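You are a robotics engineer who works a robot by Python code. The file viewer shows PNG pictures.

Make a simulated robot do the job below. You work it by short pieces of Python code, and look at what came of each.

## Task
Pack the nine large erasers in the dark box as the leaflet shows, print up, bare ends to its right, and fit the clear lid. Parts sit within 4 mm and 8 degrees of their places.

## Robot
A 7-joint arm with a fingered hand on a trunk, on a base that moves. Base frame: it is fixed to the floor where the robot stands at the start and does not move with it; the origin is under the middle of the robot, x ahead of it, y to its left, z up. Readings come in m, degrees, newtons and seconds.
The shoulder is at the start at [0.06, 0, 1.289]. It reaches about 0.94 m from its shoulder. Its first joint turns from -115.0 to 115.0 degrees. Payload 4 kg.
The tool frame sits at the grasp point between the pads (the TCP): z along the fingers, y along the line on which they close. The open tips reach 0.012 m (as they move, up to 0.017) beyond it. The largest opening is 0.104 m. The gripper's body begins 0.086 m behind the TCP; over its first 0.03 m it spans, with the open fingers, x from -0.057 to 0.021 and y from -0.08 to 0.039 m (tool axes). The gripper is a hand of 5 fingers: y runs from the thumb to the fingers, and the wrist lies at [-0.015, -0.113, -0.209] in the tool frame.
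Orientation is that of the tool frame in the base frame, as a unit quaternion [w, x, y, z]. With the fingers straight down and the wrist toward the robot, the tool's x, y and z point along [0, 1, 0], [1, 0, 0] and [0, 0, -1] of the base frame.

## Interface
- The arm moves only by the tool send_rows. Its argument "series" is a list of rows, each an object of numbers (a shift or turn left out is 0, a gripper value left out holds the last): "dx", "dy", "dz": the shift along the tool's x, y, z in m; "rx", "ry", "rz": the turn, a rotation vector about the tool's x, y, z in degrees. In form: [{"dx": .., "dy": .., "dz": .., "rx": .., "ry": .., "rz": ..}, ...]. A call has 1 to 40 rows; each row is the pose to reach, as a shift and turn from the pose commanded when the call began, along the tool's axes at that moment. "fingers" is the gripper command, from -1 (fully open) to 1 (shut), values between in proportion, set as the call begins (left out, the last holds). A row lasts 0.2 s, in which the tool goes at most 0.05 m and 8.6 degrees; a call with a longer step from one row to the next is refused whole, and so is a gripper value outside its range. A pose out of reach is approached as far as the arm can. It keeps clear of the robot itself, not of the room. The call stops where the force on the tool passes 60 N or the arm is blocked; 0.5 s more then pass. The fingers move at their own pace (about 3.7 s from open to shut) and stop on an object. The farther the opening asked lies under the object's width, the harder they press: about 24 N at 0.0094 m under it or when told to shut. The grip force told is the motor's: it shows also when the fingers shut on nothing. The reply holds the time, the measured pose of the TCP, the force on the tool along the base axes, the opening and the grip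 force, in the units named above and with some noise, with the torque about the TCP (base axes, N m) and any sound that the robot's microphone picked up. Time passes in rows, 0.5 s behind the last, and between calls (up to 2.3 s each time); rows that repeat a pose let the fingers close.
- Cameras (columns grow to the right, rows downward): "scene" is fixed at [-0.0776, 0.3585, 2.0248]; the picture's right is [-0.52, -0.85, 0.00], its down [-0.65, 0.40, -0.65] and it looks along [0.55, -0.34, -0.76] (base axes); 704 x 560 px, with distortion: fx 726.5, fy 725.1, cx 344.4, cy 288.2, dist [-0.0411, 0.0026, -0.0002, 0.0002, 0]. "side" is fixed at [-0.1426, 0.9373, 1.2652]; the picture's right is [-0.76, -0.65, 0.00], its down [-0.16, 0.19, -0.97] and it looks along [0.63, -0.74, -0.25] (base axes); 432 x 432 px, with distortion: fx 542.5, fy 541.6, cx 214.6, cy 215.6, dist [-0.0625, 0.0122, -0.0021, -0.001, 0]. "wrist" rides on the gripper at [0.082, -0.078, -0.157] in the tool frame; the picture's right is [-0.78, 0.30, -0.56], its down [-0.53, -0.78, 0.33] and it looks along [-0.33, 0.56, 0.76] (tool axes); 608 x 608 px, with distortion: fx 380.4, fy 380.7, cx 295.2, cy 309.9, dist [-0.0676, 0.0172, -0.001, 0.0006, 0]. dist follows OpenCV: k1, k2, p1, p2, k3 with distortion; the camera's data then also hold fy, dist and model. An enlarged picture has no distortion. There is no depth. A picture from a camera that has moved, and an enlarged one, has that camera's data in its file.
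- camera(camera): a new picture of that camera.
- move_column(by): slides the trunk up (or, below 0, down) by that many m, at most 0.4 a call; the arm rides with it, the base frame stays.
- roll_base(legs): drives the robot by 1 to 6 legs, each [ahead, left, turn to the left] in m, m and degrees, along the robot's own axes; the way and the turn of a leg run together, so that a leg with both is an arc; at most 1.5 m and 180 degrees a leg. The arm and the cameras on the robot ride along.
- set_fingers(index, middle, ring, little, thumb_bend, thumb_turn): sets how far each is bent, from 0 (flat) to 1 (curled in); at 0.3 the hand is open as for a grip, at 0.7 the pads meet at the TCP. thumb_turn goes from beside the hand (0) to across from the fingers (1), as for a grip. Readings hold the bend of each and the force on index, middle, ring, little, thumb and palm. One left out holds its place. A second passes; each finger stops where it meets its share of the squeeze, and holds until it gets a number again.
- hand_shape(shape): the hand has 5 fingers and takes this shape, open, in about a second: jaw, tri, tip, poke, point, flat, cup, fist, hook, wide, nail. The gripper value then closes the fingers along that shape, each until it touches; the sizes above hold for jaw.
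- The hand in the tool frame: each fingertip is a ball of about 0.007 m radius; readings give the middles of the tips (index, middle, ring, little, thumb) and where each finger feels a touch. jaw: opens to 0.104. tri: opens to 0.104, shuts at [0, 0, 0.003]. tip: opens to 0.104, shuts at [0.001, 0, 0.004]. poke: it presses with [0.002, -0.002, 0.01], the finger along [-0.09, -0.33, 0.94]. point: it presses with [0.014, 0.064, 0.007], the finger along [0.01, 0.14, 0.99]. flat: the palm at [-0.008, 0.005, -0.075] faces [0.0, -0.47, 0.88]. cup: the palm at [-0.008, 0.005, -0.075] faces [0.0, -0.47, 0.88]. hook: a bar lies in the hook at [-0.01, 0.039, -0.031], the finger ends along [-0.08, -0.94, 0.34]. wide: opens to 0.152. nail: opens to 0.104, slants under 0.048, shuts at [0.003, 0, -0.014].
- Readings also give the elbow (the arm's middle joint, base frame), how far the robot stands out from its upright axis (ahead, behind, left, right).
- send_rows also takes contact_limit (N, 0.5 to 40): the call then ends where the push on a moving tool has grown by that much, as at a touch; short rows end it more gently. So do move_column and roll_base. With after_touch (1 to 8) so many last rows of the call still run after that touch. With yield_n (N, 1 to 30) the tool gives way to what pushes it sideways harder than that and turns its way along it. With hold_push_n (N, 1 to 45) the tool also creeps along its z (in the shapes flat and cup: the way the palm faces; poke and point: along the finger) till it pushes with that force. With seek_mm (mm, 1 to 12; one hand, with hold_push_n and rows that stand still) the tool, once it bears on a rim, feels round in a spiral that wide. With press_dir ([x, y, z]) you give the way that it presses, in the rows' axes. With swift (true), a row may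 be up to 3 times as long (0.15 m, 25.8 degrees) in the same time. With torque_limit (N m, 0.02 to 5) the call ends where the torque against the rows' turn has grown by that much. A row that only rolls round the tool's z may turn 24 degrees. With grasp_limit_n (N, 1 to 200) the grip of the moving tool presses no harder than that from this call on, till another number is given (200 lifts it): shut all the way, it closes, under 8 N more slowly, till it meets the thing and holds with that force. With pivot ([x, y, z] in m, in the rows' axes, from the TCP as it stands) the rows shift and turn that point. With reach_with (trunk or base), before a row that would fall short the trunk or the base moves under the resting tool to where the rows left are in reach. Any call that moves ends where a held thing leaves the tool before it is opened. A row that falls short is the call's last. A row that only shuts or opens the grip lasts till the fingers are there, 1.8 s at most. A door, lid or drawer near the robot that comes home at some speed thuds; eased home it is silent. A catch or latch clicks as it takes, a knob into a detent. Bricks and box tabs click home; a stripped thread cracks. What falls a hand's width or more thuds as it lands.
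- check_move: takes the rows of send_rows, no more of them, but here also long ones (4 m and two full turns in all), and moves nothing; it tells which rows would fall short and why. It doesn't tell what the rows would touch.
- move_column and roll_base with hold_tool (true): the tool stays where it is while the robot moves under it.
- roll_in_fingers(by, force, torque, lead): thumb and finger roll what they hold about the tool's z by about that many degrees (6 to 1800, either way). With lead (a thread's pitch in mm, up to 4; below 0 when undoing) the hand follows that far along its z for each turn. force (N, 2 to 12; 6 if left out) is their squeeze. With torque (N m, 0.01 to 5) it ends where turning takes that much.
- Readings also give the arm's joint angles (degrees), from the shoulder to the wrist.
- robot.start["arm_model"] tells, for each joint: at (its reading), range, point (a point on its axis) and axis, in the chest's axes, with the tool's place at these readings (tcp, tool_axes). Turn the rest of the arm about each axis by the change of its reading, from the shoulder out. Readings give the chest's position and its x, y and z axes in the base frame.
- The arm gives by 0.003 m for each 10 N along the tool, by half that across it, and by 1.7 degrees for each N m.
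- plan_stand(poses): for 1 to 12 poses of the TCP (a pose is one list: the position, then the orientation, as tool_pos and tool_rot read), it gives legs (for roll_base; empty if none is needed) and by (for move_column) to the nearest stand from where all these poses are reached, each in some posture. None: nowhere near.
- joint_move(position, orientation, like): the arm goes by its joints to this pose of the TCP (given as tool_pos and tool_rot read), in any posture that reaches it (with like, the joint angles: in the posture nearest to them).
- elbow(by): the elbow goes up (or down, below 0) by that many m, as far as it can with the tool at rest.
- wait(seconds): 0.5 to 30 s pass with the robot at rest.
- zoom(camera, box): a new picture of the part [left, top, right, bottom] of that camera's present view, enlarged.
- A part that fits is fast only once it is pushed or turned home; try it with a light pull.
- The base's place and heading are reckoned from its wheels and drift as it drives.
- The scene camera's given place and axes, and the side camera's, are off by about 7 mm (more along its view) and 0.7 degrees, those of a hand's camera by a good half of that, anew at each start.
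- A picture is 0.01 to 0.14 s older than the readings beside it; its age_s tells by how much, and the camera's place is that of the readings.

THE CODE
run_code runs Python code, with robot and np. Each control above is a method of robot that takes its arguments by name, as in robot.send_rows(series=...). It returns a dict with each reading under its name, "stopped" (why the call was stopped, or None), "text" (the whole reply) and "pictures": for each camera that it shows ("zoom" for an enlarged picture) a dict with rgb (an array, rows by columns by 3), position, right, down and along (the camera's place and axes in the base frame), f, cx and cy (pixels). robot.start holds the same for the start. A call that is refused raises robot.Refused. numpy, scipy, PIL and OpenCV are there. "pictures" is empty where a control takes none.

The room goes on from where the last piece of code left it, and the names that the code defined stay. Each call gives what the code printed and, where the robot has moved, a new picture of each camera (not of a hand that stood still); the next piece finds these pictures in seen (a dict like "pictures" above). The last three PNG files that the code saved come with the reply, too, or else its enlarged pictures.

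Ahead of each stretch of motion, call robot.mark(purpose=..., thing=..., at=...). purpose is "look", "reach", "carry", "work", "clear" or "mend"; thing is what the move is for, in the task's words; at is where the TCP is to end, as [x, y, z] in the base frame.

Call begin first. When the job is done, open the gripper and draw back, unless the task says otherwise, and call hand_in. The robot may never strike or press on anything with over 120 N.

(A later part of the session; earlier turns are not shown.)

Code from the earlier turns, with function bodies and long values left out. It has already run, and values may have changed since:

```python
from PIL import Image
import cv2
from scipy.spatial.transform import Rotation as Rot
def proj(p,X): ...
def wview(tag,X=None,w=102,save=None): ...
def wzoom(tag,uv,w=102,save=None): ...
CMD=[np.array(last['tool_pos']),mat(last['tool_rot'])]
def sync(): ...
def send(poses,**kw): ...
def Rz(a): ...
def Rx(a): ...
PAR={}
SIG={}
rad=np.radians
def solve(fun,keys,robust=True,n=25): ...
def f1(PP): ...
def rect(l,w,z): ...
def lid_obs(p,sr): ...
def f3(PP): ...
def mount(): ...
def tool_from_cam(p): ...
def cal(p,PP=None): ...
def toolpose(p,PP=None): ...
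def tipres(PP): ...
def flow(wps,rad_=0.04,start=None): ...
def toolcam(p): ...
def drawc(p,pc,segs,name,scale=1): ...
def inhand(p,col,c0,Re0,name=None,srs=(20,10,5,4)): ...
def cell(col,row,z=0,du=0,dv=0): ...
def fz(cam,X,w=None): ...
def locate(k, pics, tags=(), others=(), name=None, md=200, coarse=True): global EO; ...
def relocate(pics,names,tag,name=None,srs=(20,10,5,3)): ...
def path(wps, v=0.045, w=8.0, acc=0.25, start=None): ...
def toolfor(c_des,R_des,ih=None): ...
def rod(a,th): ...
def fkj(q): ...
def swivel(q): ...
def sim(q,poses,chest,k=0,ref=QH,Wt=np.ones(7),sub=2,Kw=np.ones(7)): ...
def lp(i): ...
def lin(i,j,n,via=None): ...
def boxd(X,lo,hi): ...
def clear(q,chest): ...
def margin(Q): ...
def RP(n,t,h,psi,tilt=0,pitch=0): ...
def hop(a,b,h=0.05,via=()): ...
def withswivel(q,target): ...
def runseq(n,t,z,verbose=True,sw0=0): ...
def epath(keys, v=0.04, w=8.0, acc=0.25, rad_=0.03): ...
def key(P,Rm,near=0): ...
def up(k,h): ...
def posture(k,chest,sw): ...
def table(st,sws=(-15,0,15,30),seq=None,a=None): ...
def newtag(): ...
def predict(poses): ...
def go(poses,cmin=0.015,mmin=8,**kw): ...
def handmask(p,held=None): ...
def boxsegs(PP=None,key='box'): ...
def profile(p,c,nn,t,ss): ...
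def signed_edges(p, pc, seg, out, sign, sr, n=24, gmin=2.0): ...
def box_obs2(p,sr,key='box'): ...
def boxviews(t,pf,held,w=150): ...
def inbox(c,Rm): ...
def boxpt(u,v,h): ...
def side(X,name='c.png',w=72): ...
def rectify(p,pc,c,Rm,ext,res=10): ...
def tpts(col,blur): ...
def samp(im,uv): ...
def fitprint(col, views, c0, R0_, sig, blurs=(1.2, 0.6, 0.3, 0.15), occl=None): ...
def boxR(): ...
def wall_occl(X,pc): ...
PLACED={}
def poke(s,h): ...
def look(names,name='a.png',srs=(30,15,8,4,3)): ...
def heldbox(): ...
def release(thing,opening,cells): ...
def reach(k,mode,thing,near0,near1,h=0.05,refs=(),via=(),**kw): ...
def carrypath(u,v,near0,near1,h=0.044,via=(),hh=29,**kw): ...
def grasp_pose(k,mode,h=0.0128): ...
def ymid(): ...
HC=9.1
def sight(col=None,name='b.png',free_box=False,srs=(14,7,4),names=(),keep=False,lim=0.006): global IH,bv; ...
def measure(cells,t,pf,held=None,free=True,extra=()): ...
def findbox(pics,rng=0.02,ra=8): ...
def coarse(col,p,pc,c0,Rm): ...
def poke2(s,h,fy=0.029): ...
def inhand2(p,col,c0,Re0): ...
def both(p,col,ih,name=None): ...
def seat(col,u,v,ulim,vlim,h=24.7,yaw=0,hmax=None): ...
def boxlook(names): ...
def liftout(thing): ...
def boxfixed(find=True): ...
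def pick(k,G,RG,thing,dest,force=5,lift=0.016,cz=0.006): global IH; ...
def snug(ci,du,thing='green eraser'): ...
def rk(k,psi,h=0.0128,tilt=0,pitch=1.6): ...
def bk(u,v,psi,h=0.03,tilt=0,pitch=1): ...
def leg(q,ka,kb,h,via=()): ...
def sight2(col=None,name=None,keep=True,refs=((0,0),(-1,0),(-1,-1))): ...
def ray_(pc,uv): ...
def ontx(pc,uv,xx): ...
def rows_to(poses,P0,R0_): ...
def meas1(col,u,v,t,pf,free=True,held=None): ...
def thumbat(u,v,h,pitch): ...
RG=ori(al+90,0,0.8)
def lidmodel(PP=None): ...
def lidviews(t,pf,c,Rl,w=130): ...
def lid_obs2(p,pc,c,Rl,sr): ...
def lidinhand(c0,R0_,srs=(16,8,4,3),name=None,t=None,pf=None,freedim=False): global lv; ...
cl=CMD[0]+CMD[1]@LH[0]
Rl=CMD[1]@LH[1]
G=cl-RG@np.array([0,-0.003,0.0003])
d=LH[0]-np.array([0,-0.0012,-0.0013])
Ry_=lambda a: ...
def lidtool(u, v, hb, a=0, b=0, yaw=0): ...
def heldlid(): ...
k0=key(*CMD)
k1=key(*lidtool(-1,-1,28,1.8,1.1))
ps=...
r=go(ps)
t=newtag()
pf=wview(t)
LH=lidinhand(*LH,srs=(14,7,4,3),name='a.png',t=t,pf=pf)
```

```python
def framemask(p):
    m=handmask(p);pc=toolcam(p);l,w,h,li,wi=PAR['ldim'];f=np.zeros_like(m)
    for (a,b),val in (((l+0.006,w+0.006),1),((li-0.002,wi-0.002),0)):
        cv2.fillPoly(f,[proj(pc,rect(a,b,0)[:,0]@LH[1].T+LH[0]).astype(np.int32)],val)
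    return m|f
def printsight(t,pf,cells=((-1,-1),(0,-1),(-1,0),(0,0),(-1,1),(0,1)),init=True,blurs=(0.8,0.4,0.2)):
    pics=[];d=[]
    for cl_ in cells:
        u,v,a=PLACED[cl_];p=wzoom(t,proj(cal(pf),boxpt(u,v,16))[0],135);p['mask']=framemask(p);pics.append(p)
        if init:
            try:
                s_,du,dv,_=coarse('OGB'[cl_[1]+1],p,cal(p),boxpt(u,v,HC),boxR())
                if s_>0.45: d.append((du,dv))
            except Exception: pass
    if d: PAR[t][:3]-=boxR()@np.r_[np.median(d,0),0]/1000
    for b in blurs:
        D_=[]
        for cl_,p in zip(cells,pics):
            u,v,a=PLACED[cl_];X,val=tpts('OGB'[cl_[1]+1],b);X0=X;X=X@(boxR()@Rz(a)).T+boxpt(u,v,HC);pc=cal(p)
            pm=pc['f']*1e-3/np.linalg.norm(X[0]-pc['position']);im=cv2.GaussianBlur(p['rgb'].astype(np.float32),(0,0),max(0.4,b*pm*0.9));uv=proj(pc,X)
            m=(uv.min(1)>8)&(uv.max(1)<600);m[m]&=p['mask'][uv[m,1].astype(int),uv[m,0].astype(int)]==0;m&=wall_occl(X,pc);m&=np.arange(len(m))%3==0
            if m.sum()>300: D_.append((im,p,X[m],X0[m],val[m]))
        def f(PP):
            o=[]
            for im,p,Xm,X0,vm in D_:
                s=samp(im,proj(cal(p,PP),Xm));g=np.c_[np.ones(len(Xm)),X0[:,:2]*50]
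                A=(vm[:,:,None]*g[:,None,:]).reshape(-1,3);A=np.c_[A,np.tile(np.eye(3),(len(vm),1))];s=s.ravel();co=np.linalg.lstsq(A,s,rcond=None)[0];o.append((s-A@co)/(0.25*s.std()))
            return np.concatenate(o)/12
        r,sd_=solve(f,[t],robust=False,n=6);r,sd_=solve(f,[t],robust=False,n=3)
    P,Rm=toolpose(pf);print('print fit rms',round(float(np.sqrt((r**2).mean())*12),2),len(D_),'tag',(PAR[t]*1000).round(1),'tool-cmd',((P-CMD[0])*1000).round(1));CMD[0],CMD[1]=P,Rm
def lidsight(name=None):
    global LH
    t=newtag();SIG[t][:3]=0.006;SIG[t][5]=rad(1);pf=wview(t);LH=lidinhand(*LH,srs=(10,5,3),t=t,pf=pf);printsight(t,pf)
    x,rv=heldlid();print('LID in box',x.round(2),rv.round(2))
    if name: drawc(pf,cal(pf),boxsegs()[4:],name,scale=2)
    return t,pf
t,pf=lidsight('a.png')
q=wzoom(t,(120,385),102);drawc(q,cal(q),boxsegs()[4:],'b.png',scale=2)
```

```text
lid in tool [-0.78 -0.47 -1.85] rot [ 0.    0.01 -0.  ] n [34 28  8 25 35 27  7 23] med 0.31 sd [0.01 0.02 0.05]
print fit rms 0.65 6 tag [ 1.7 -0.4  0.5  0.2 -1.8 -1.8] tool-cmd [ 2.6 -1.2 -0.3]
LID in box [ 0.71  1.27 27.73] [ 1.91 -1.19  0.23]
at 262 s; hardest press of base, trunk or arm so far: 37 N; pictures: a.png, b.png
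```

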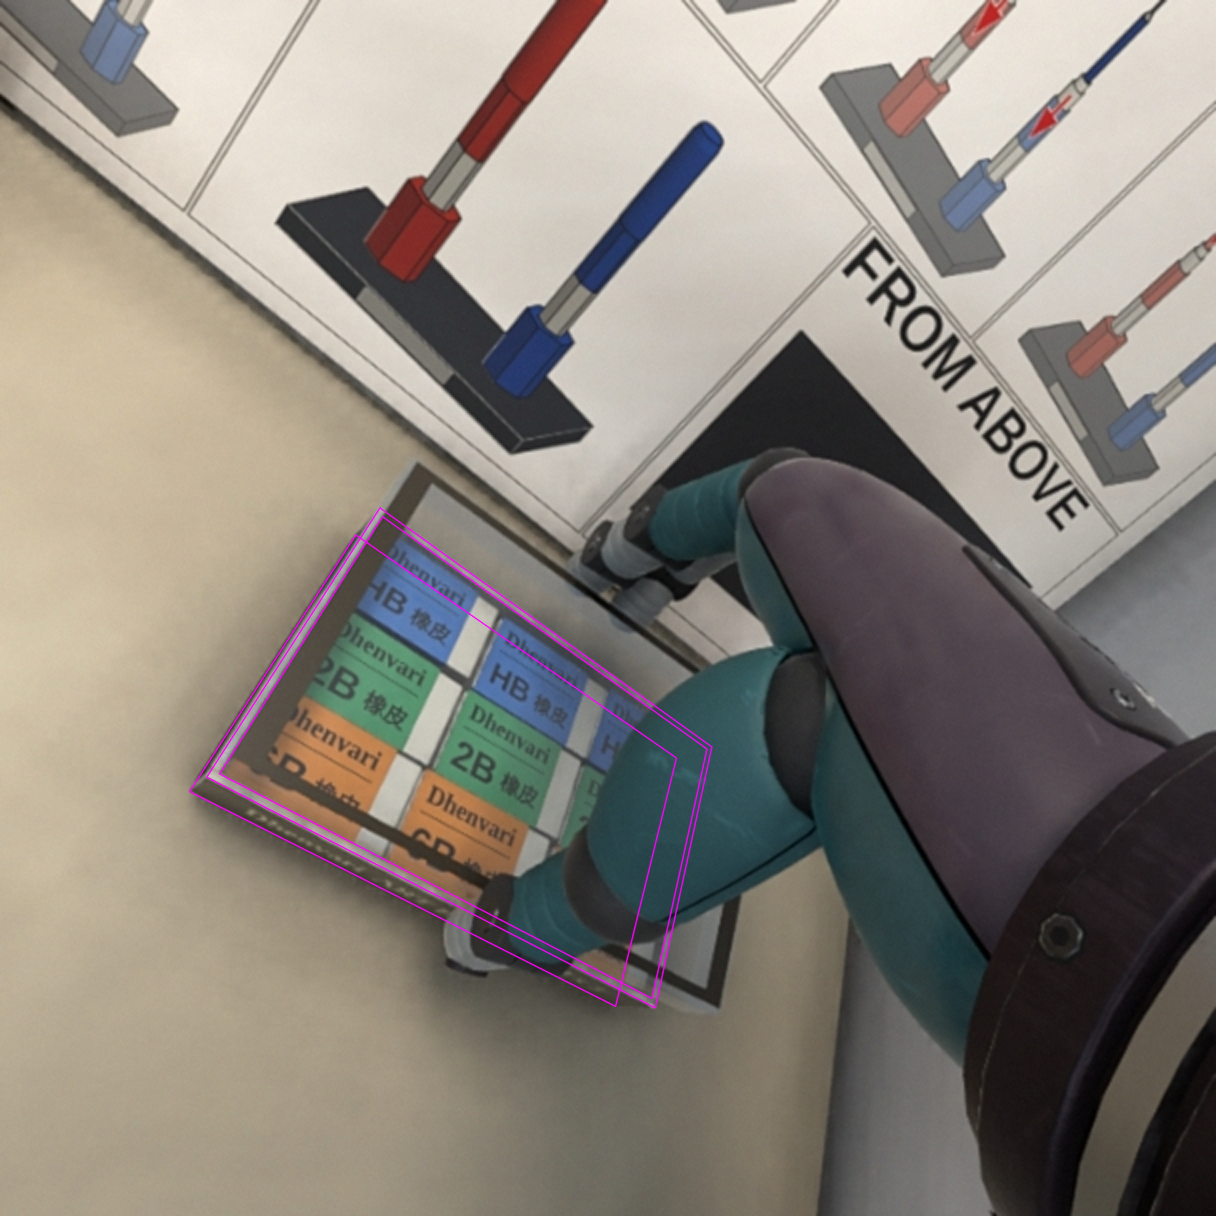

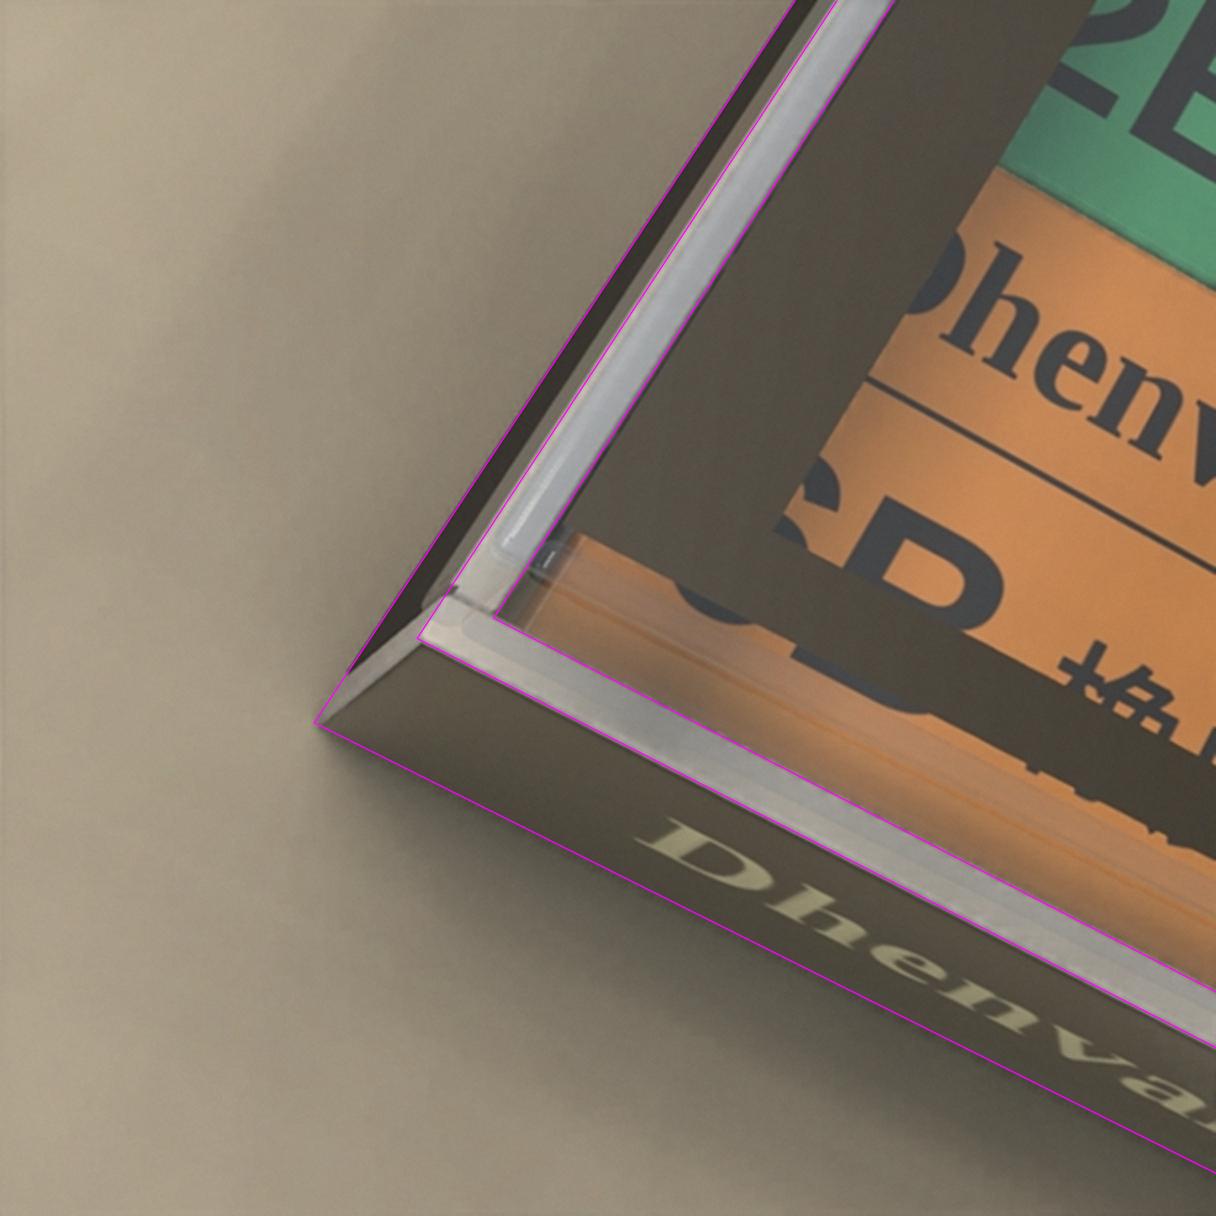

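```python
r=send(path([lidtool(0.0,0.0,22,1.7,1.1)],v=0.003,acc=0.5))
t,pf=lidsight();h=side(boxpt(0,0,20),'c.png',72)
```

```text
{'stopped': None, 'tool_pos': [0.8618, -0.3879, 0.834], 'tool_rot': [0.032, 0.62, 0.784, 0.007], 'wrist_force': [0.1, -0.2, -0.6], 'gripper_width': 0.0892, 'grasp_force': 6.8, 'joint angles': [24.6, 40.8, -37.0, 76.5, 66.6, 56.3, -83.4], 'elbow': [0.526, -0.1717, 1.1532]}
  err mm [1.2479 2.268  0.4042] deg [-0.0138 -0.1324 -0.0648] tips [[0.0082, 0.0504, 0.005], [-0.0098, 0.0487, 0.004], [0.0007, -0.0509, 0.003]] [0.7, 4.4, 0.0, 0.1, 5.1, 0.0]
lid in tool [-0.82 -0.45 -1.81] rot [-0.01  0.01 -0.01] n [34 33  8 25 37 28  7 23] med 0.24 sd [0.01 0.02 0.05]
print fit rms 0.64 6 tag [ 0.2 -1.1 -0.2  0.8 -0.3 -1.6] tool-cmd [0.4 0.9 0.1]
LID in box [-0.75  0.68 22.03] [ 1.83 -1.11 -0.23]
at 263 s; hardest press of base, trunk or arm so far: 37 N; pictures: scene, wrist, side, c.png
```

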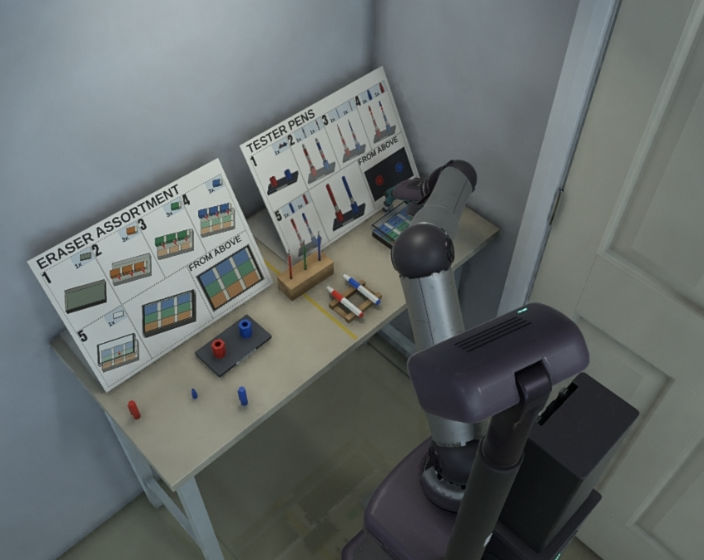

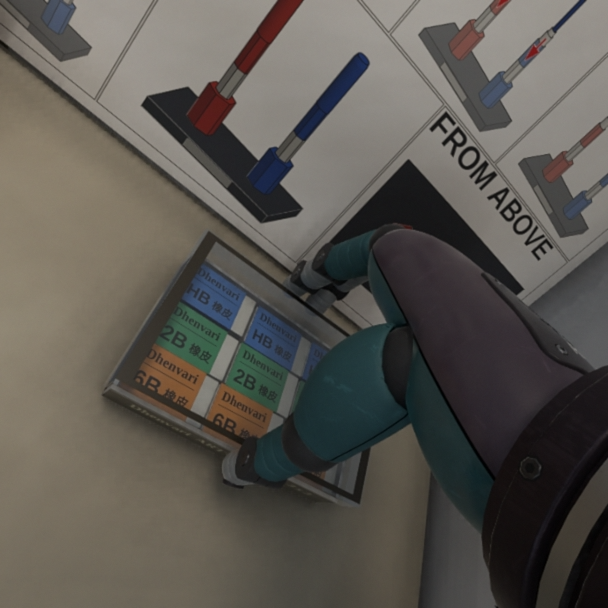

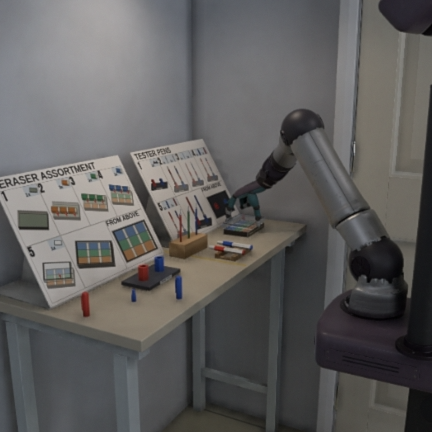

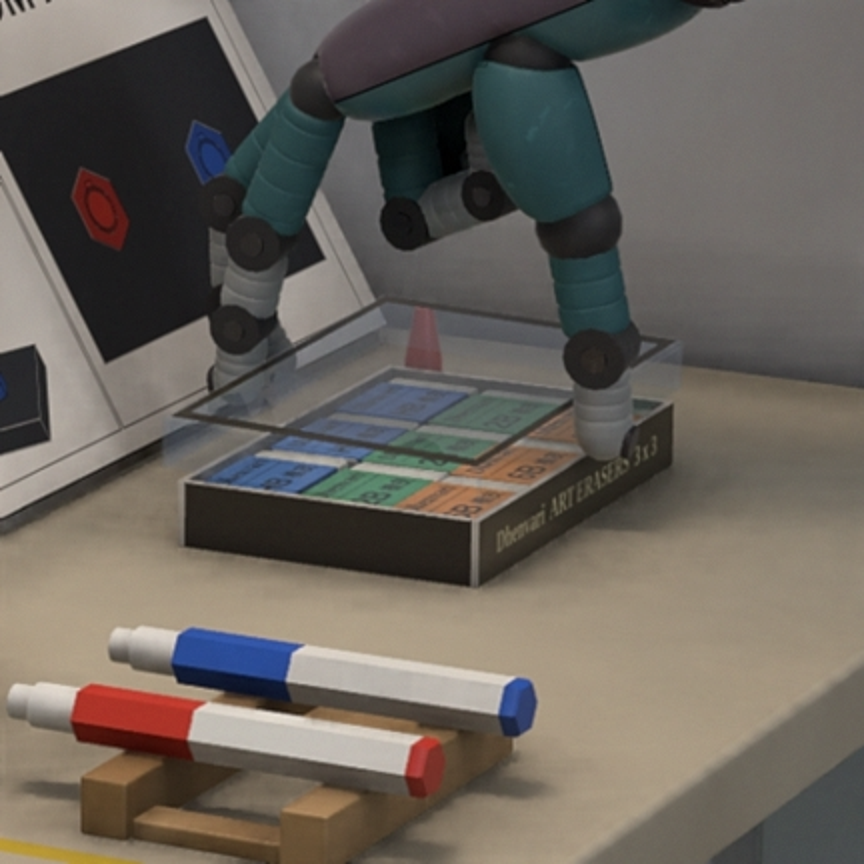

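```python
r=send([lidtool(-0.6,-0.5,21.3,1.8,1.1),lidtool(-0.6,-0.6,19.8,1.8,1.1),lidtool(-0.6,-0.6,18.3,1.8,1.1)])
t,pf=lidsight();h=side(boxpt(0,0,20),'c.png',72)
q=wzoom(t,(120,385),102);Image.fromarray(np.clip(q['rgb']*1.7,0,255).astype(np.uint8)).resize((912,912),Image.BICUBIC).save('b.png')
```

```text
{'stopped': None, 'tool_pos': [0.8597, -0.3895, 0.8301], 'tool_rot': [0.032, 0.62, 0.784, 0.007], 'wrist_force': [-0.1, 0.4, 0.3], 'gripper_width': 0.0889, 'grasp_force': 7.2, 'joint angles': [24.8, 40.9, -36.7, 76.8, 66.9, 56.1, -83.9], 'elbow': [0.5243, -0.1724, 1.1547]}
  err mm [-0.0801  0.1907  0.1697] deg [-0.0228 -0.046  -0.0528] tips [[0.0082, 0.0504, 0.005], [-0.0098, 0.0487, 0.004], [-0.0007, -0.0516, 0.0035]] [0.7, 4.4, 0.1, 0.1, 5.1, 0.1]
lid in tool [-0.77 -0.86 -1.95] rot [0.13 0.29 0.07] n [34 29  8 25 34 29  7 24] med 0.26 sd [0.01 0.02 0.05]
print fit rms 0.66 6 tag [ 0.5 -0.5  0.2  0.4 -0.5 -1. ] tool-cmd [ 0.4 -0.5  0.4]
LID in box [-0.15 -0.81 18.84] [ 1.72 -0.82 -0.31]
at 264 s; hardest press of base, trunk or arm so far: 37 N; pictures: scene, wrist, side, c.png, b.png
```

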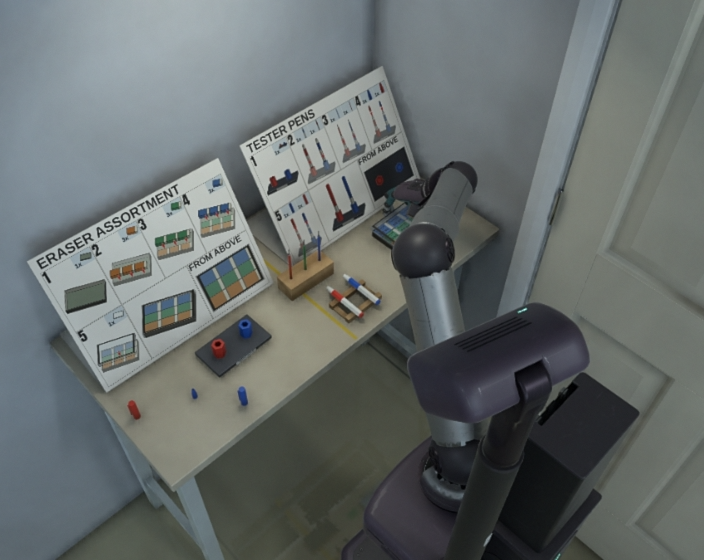

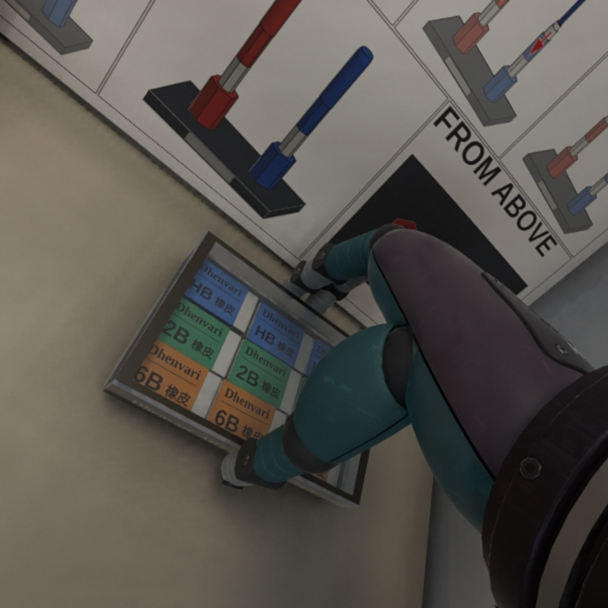

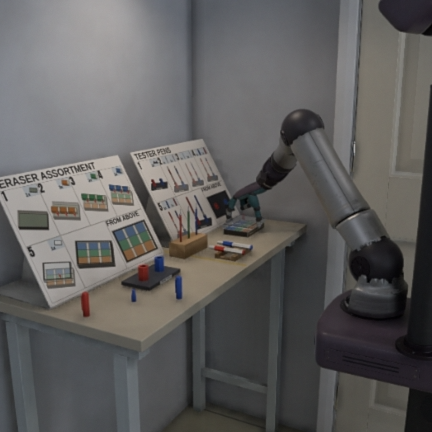

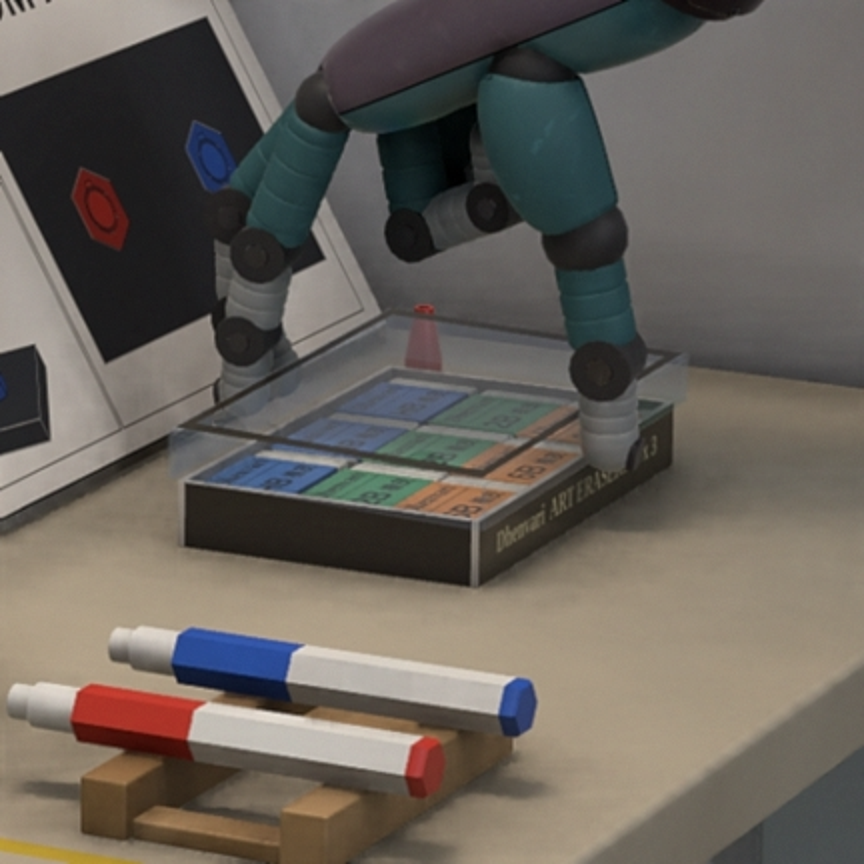

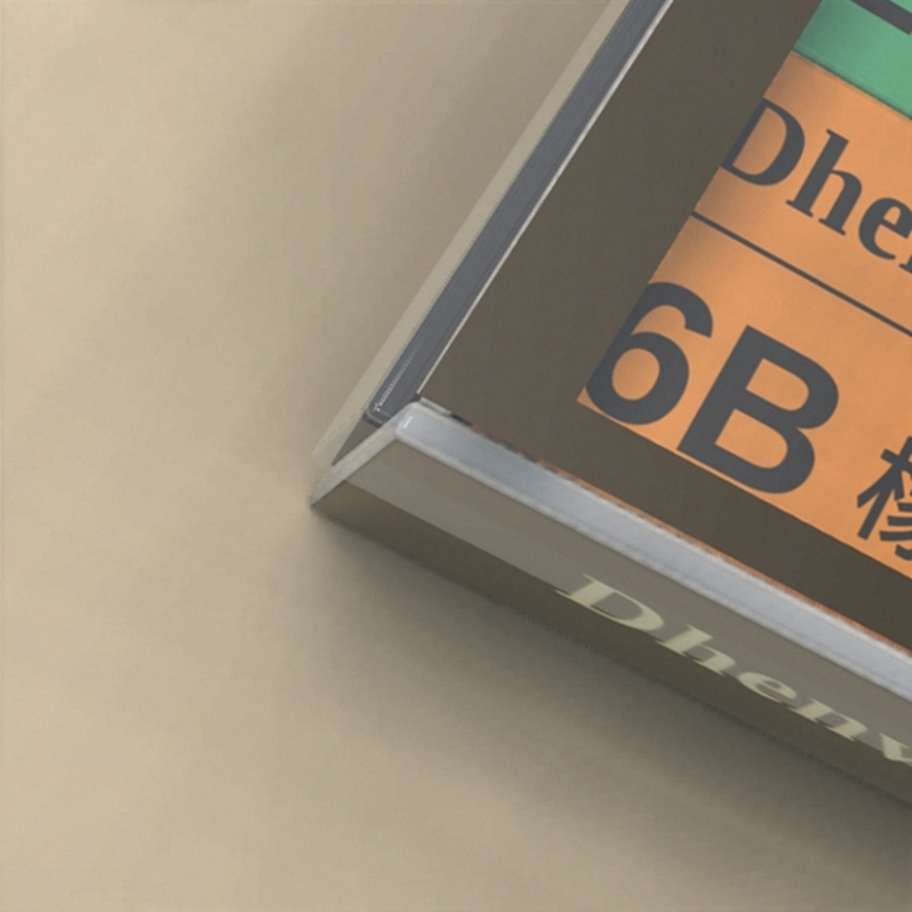

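```python
r=send([lidtool(-0.15,-0.4,18.1,1.7,0.8,-0.1),lidtool(0,0.25,17.5,1.7,0.8,0.05),lidtool(0,0.25,16.2,1.4,0.6,0.05),lidtool(0,0.25,14.8,1.0,0.4,0.05)]);print(r.get('touch'),r['text'][-200:])
t,pf=lidsight();h=side(boxpt(0,0,20),'c.png',72)
q=wzoom(t,(120,385),102);Image.fromarray(np.clip(q['rgb']*1.7,0,255).astype(np.uint8)).resize((912,912),Image.BICUBIC).save('b.png')
```

```text
{'stopped': None, 'tool_pos': [0.8598, -0.3899, 0.8264], 'tool_rot': [0.025, 0.617, 0.787, 0.001], 'wrist_force': [-0.7, -0.1, -0.1], 'gripper_width': 0.0872, 'grasp_force': 7.3, 'joint angles': [24.9, 41.6, -36.8, 75.9, 66.1, 56.8, -83.4], 'elbow': [0.5293, -0.1729, 1.1491]}
  err mm [-1.5555  0.245   0.0841] deg [-0.3127  0.2651  0.2845] tips [[0.0081, 0.0501, 0.0053], [-0.0098, 0.0487, 0.004], [-0.0007, -0.0516, 0.0035]] [0.7, 5.0, 0.1, 0.0, 5.6, 0.0]
[[0.0093, 0.0434, 0.0001], [-0.0087, 0.0442, 0.0037], None, None, [-0.0001, -0.0465, -0.0015]] 442]
chest position: [0.246, -0.1394, 0.889]
chest axes: [[0.9741, 0.2263, -0.0015], [-0.2263, 0.9741, 0.0005], [0.0016, -0.0001, 1.0]]
hardest press of base, trunk or arm so far: 37 N
stops so far: 1
lid in tool [-0.96 -1.11 -2.24] rot [0.13 1.83 0.06] n [34 31  8 25 31 30  6 24] med 0.26 sd [0.01 0.02 0.05]
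print fit rms 0.65 6 tag [ 1.1 -0.4  0.7  0.5 -1.1 -1.2] tool-cmd [-0.8 -0.   0.7]
LID in box [-0.35 -0.89 15.84] [0.67 1.22 0.2 ]
at 265 s; hardest press of base, trunk or arm so far: 37 N; pictures: scene, wrist, side, c.png, b.png
```

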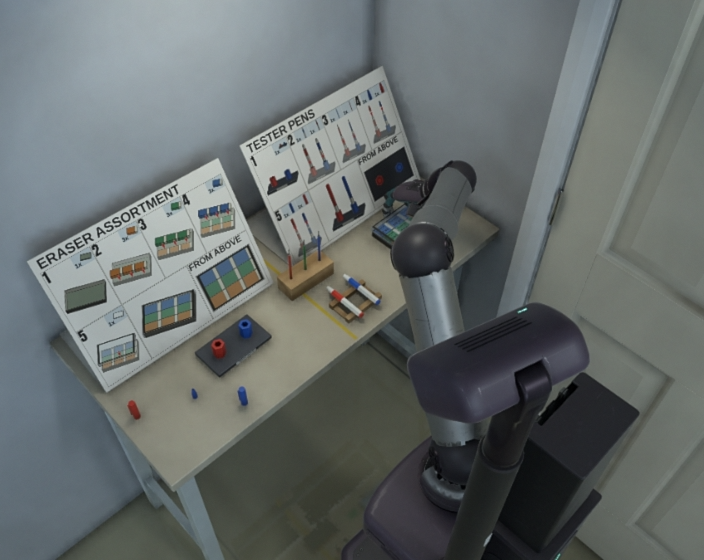

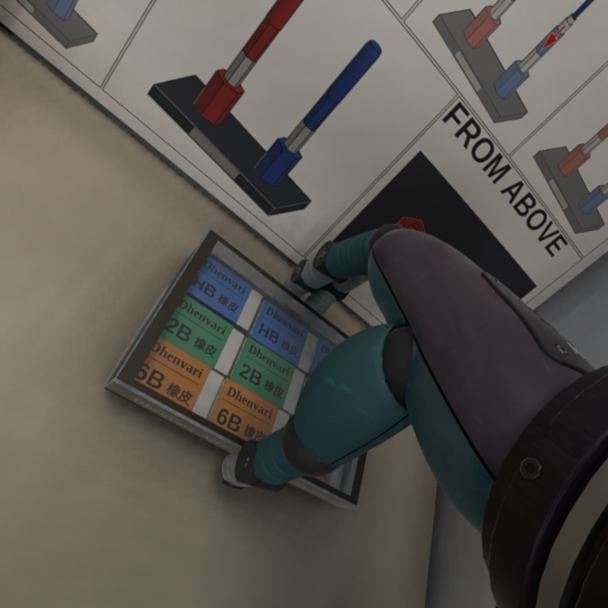

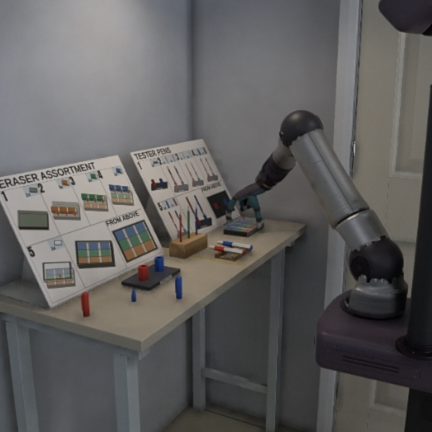

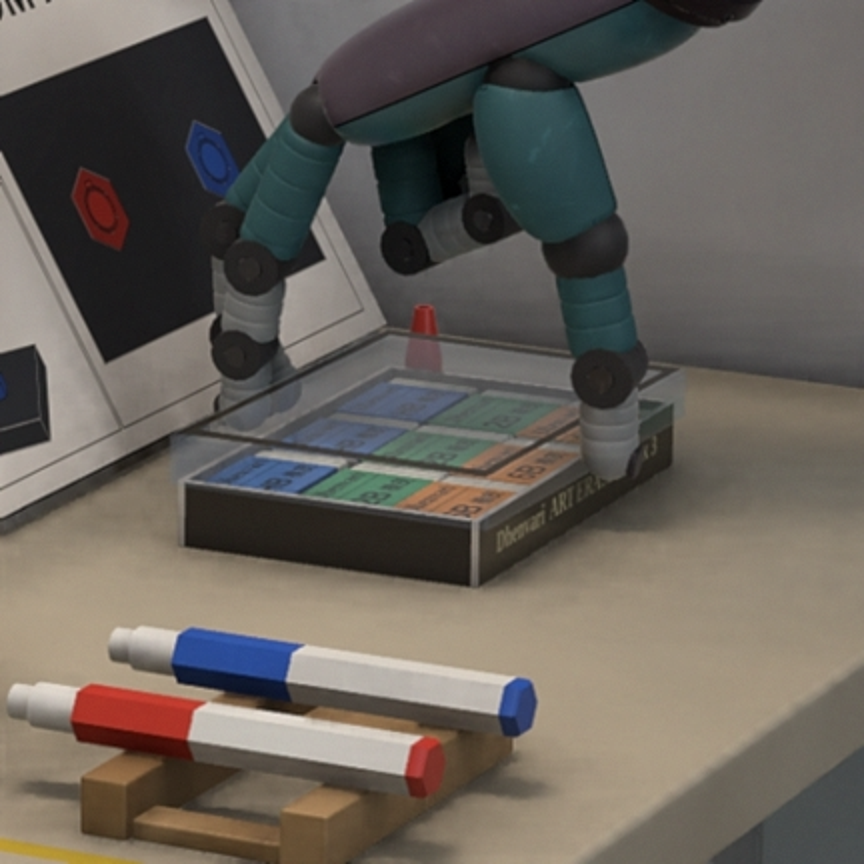

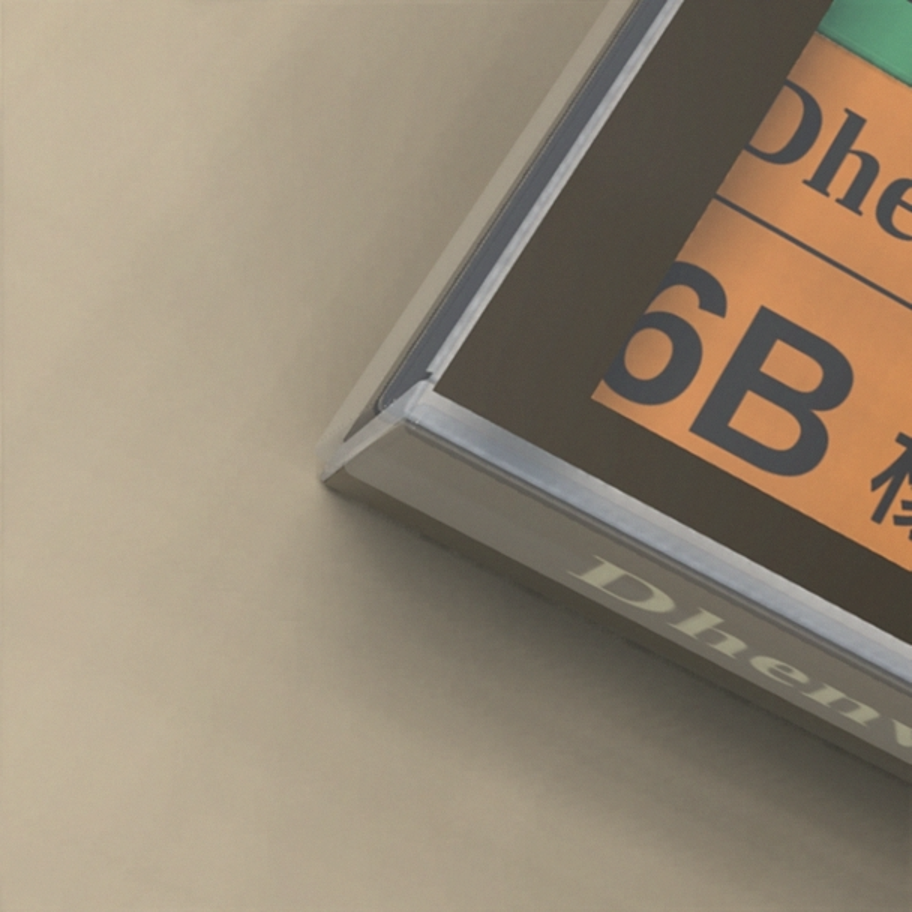

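```python
r=send([lidtool(-0.2,0.0,16.0,0.6,-1.2,0.05),lidtool(-0.1,0.15,16.0,0.6,-1.2,0.0),lidtool(-0.1,0.15,14.8,0.3,-0.6,0),lidtool(-0.1,0.15,13,0,0,0)]);print(r.get('touch'),r.get('sound'))
t,pf=lidsight();h=side(boxpt(0,0,20),'c.png',72)
```

```text
{'stopped': None, 'tool_pos': [0.861, -0.3905, 0.8244], 'tool_rot': [0.026, 0.618, 0.786, -0.008], 'wrist_force': [-0.7, 0.0, -0.3], 'gripper_width': 0.0872, 'grasp_force': 7.1, 'joint angles': [24.1, 41.9, -37.1, 75.8, 65.3, 55.9, -82.8], 'elbow': [0.5332, -0.1734, 1.1505]}
  err mm [-0.6716 -0.5666  0.2094] deg [0.4062 0.304  0.1262] tips [[0.0081, 0.0501, 0.0053], [-0.0098, 0.0487, 0.004], [-0.0007, -0.0516, 0.0035]] [0.8, 4.8, 0.0, 0.1, 5.5, 0.0]
[[0.0095, 0.0435, 0.0005], [-0.0092, 0.044, 0.0037], None, None, [-0.0003, -0.0458, -0.0012]] None
lid in tool [-0.95 -1.14 -2.26] rot [ 0.09 -0.68 -0.11] n [31 29  8 25 34 30  6 26] med 0.32 sd [0.01 0.02 0.05]
print fit rms 0.63 6 tag [ 0.7  0.4  0.6 -0.  -1.2 -0.8] tool-cmd [0.2 0.4 0.2]
LID in box [-0.34  0.32 13.22] [-0.27 -0.27  0.15]
at 266 s; hardest press of base, trunk or arm so far: 37 N; pictures: scene, wrist, side, c.png
```

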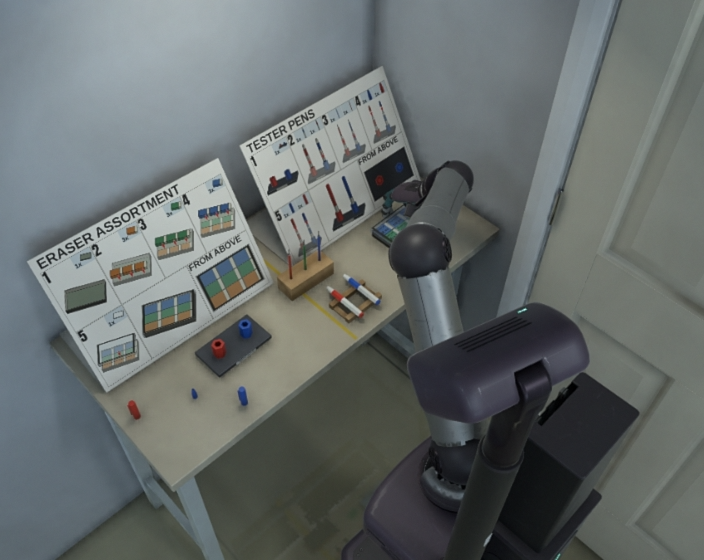

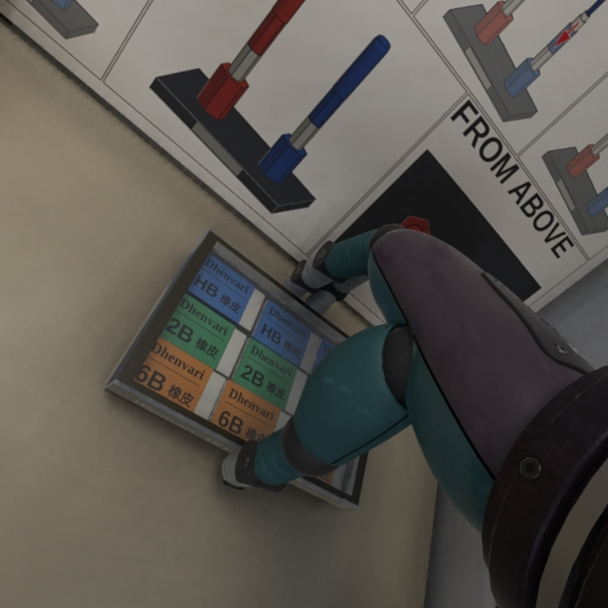

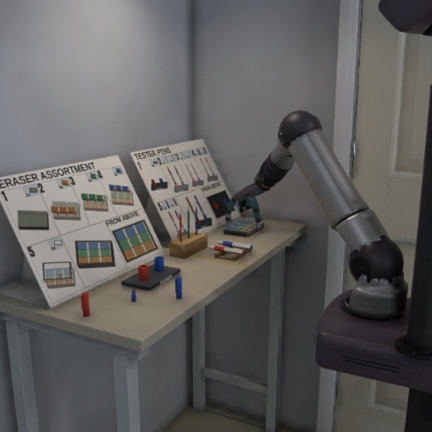

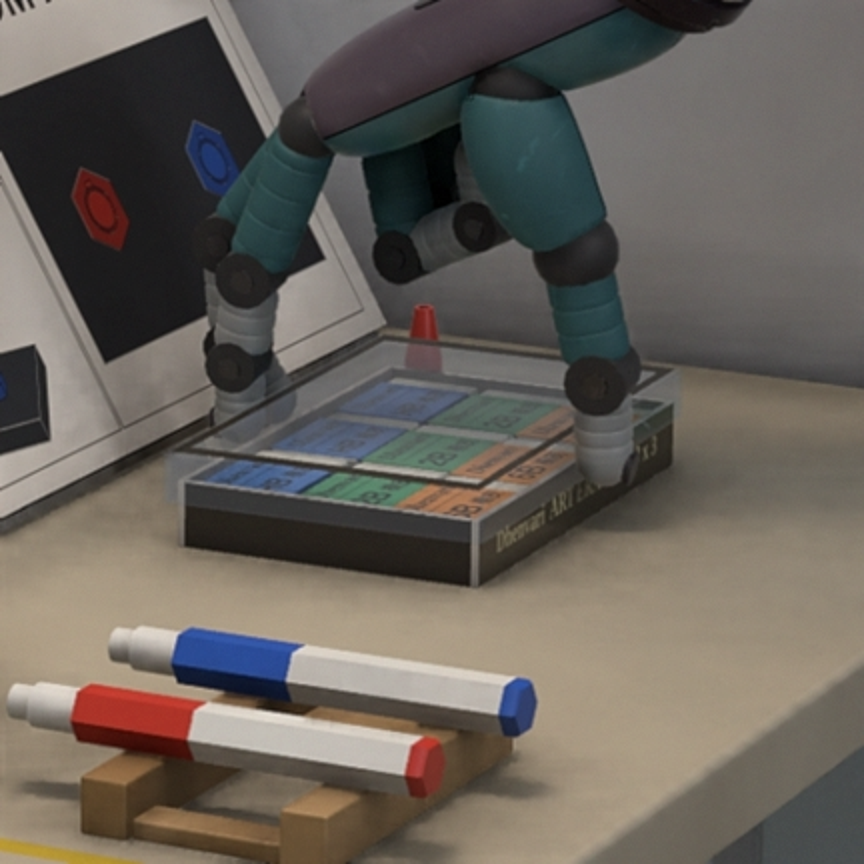

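```python
ps=path([lidtool(-0.1,0.1,2.8,0,0,0)],v=0.0022,acc=0.5)
robot.mark(purpose='work',thing='clear lid',at=list(map(float,ps[-1][0])))
r=send(ps,contact_limit=8);print(r['text'])
t,pf=lidsight();h=side(boxpt(0,0,20),'c.png',72)
```

```text
{'stopped': None, 'tool_pos': [0.8596, -0.3907, 0.817], 'tool_rot': [0.027, 0.617, 0.786, -0.007], 'wrist_force': [-0.7, -0.5, 4.2], 'gripper_width': 0.0866, 'grasp_force': 7.4, 'joint angles': [23.7, 42.7, -37.8, 76.5, 67.0, 55.6, -84.3], 'elbow': [0.5379, -0.1706, 1.1472]}
  err mm [-2.0646 -0.7723  3.0088] deg [-0.2664  0.0715  0.3144] tips [[0.0081, 0.0501, 0.0053], [-0.0098, 0.0487, 0.004], [-0.0007, -0.0516, 0.0035]] [0.9, 4.7, 0.0, 0.1, 5.6, 0.0]
t: 267.3
tool_pos: [0.8596, -0.3907, 0.817]
tool_rot: [0.027, 0.617, 0.786, -0.007]
wrist_force: [-0.7, -0.5, 4.2]
wrist_torque: [0.07, -0.04, 0.0]
gripper_width: 0.0866
grasp_force: 7.4
shape: tri
bend: [0.37, 0.38, 1.0, 1.0, 0.37, 0.98]
finger forces: [0.9, 4.7, 0.0, 0.1, 5.6, 0.0]
fingertips: [[0.0081, 0.0501, 0.0053], [-0.0098, 0.0487, 0.004], [-0.0241, -0.0041, -0.0658], [-0.0373, -0.005, -0.0716], [-0.0007, -0.0516, 0.0035]]
touch: [[0.0092, 0.0443, 0.0008], [-0.0088, 0.0443, 0.0032], -, -, [-0.0001, -0.0458, -0.0019]]
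joint angles: [23.7, 42.7, -37.8, 76.5, 67.0, 55.6, -84.3]
elbow: [0.5379, -0.1706, 1.1472]
joints allow a turn about the tool's z of: [160.0, -80.0]
trunk travel left (down, up): [-0.469, 0.521]
robot x, y, heading: [0.2432, -0.1432, 13.1]
stands out: [0.617, 0.276, 0.276, 0.441]
chest position: [0.2457, -0.1393, 0.8895]
chest axes: [[0.9741, 0.2262, -0.0012], [-0.2262, 0.9741, 0.0003], [0.0012, 0.0, 1.0]]
hardest press of base, trunk or arm so far: 37 N
stops so far: 1
lid in tool [-1.06 -1.2  -3.24] rot [-0.09  0.24 -0.01] n [34 31  8 26 34 30  6 24] med 0.45 sd [0.01 0.02 0.05]
print fit rms 0.68 6 tag [ 1.7  0.6  0.6 -0.3 -1.6 -1. ] tool-cmd [-0.3 -0.2  2.6]
LID in box [ 0.12 -0.33  6.43] [ 0.01 -0.06  0.15]
at 267 s; hardest press of base, trunk or arm so far: 37 N; pictures: scene, wrist, side, c.png
```

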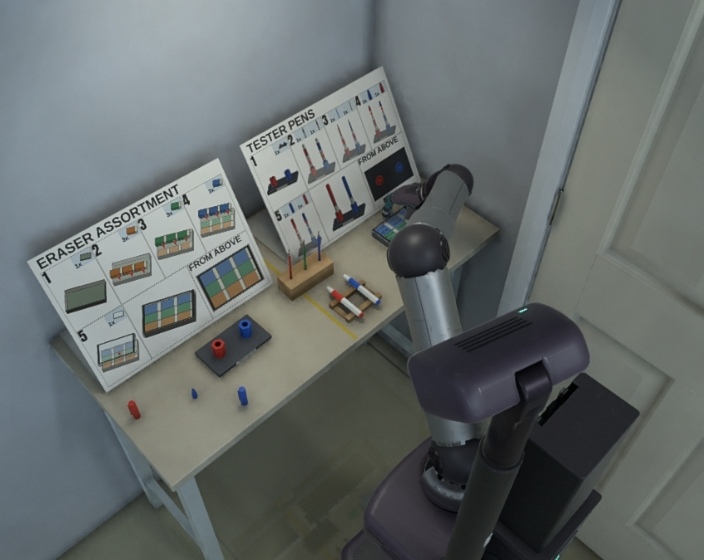

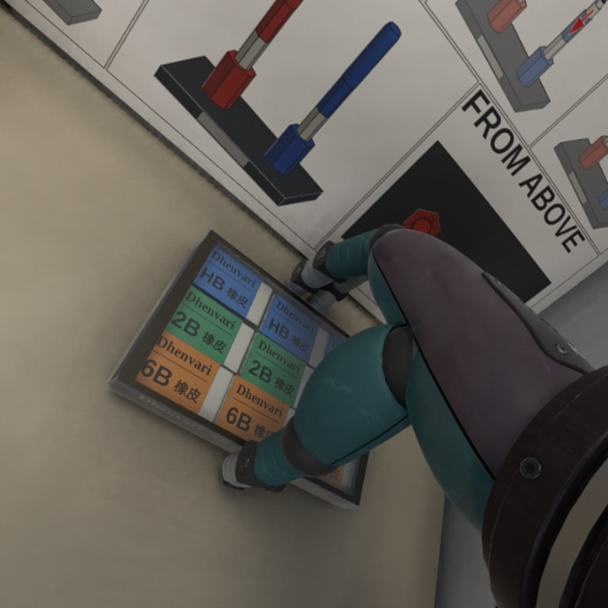

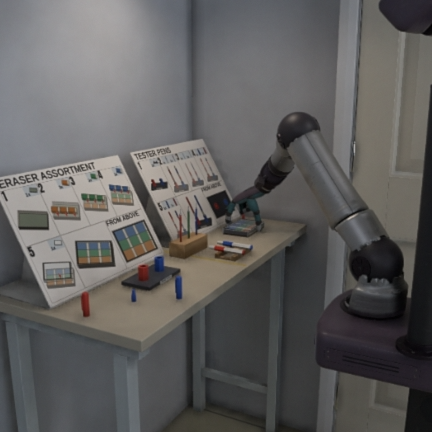

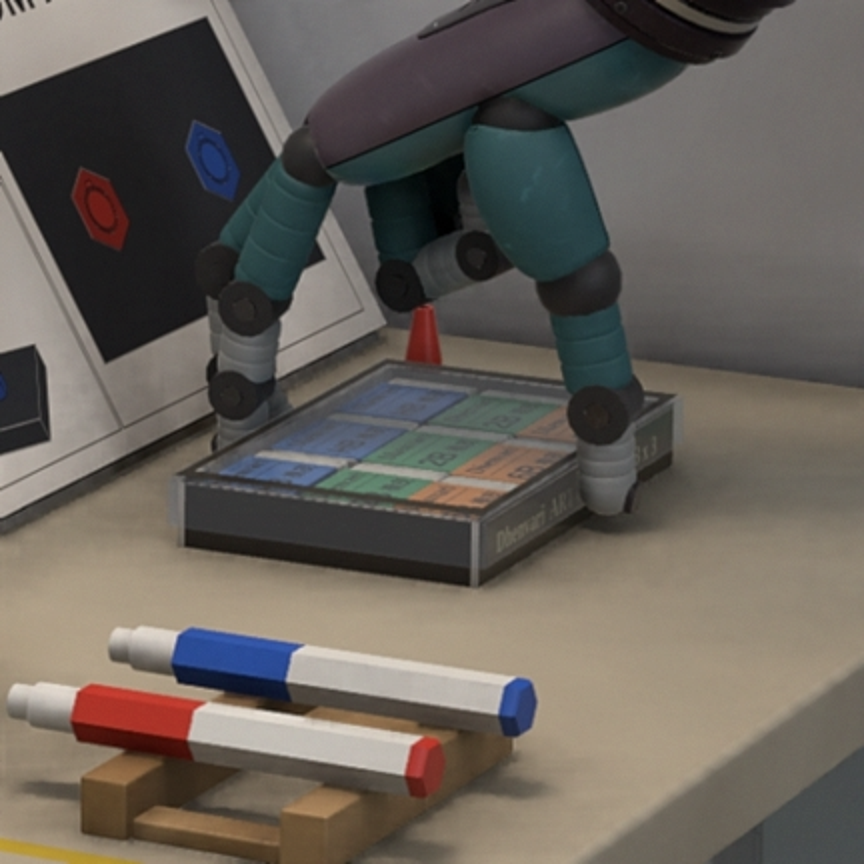

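```python
P,Rm=CMD
r=send([(P,Rm),(P-[0,0,0.001],Rm),(P-[0,0,0.0022],Rm),(P-[0,0,0.0034],Rm)],fingers=1,grasp_limit_n=22,contact_limit=11);print(r['text'])
t,pf=lidsight();h=side(boxpt(0,0,20),'c.png',72)
```

```text
{'stopped': None, 'tool_pos': [0.8619, -0.3905, 0.816], 'tool_rot': [0.028, 0.618, 0.785, -0.008], 'wrist_force': [-0.9, 0.3, 8.4], 'gripper_width': 0.0867, 'grasp_force': 22.2, 'joint angles': [23.7, 42.8, -37.8, 76.5, 67.1, 55.4, -84.4], 'elbow': [0.5379, -0.1706, 1.1472]}
  err mm [ 0.548  -0.3383  2.7703] deg [-0.1166  0.036   0.0267] tips [[0.0079, 0.0484, 0.0048], [-0.0088, 0.0478, 0.0035], [-0.0004, -0.0512, 0.0022]] [8.1, 12.5, 0.0, 0.0, 21.4, 0.0]
t: 268.3
tool_pos: [0.8619, -0.3905, 0.816]
tool_rot: [0.028, 0.618, 0.785, -0.008]
wrist_force: [-0.9, 0.3, 8.4]
wrist_torque: [-0.03, 0.02, 0.0]
gripper_width: 0.0867
grasp_force: 22.2
shape: tri
bend: [0.38, 0.39, 1.0, 1.0, 0.37, 0.98]
finger forces: [8.1, 12.5, 0.0, 0.0, 21.4, 0.0]
fingertips: [[0.0079, 0.0484, 0.0048], [-0.0088, 0.0478, 0.0035], [-0.0249, -0.0052, -0.0658], [-0.0373, -0.005, -0.0716], [-0.0004, -0.0512, 0.0022]]
touch: [[0.0089, 0.044, -0.0007], [-0.009, 0.0436, 0.0042], -, -, [-0.0002, -0.0459, -0.0028]]
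joint angles: [23.7, 42.8, -37.8, 76.5, 67.1, 55.4, -84.4]
elbow: [0.5379, -0.1706, 1.1472]
joints allow a turn about the tool's z of: [160.0, -80.0]
trunk travel left (down, up): [-0.469, 0.521]
robot x, y, heading: [0.2432, -0.1432, 13.1]
stands out: [0.617, 0.276, 0.276, 0.441]
chest position: [0.2446, -0.1384, 0.8902]
chest axes: [[0.9741, 0.2262, -0.0008], [-0.2262, 0.9741, 0.0001], [0.0008, 0.0001, 1.0]]
hardest press of base, trunk or arm so far: 37 N
stops so far: 1
lid in tool [-1.09 -1.29 -3.89] rot [ 0.01  0.11 -0.01] n [34 32  8 26 35 30  6 23] med 0.43 sd [0.01 0.02 0.05]
print fit rms 0.69 6 tag [ 0.1 -0.   0.3  0.5 -1.4 -1. ] tool-cmd [0.2 0.1 2.7]
LID in box [ 0.1  -0.25  6.36] [-0.02 -0.07  0.14]
at 268 s; hardest press of base, trunk or arm so far: 37 N; pictures: scene, wrist, side, c.png
```

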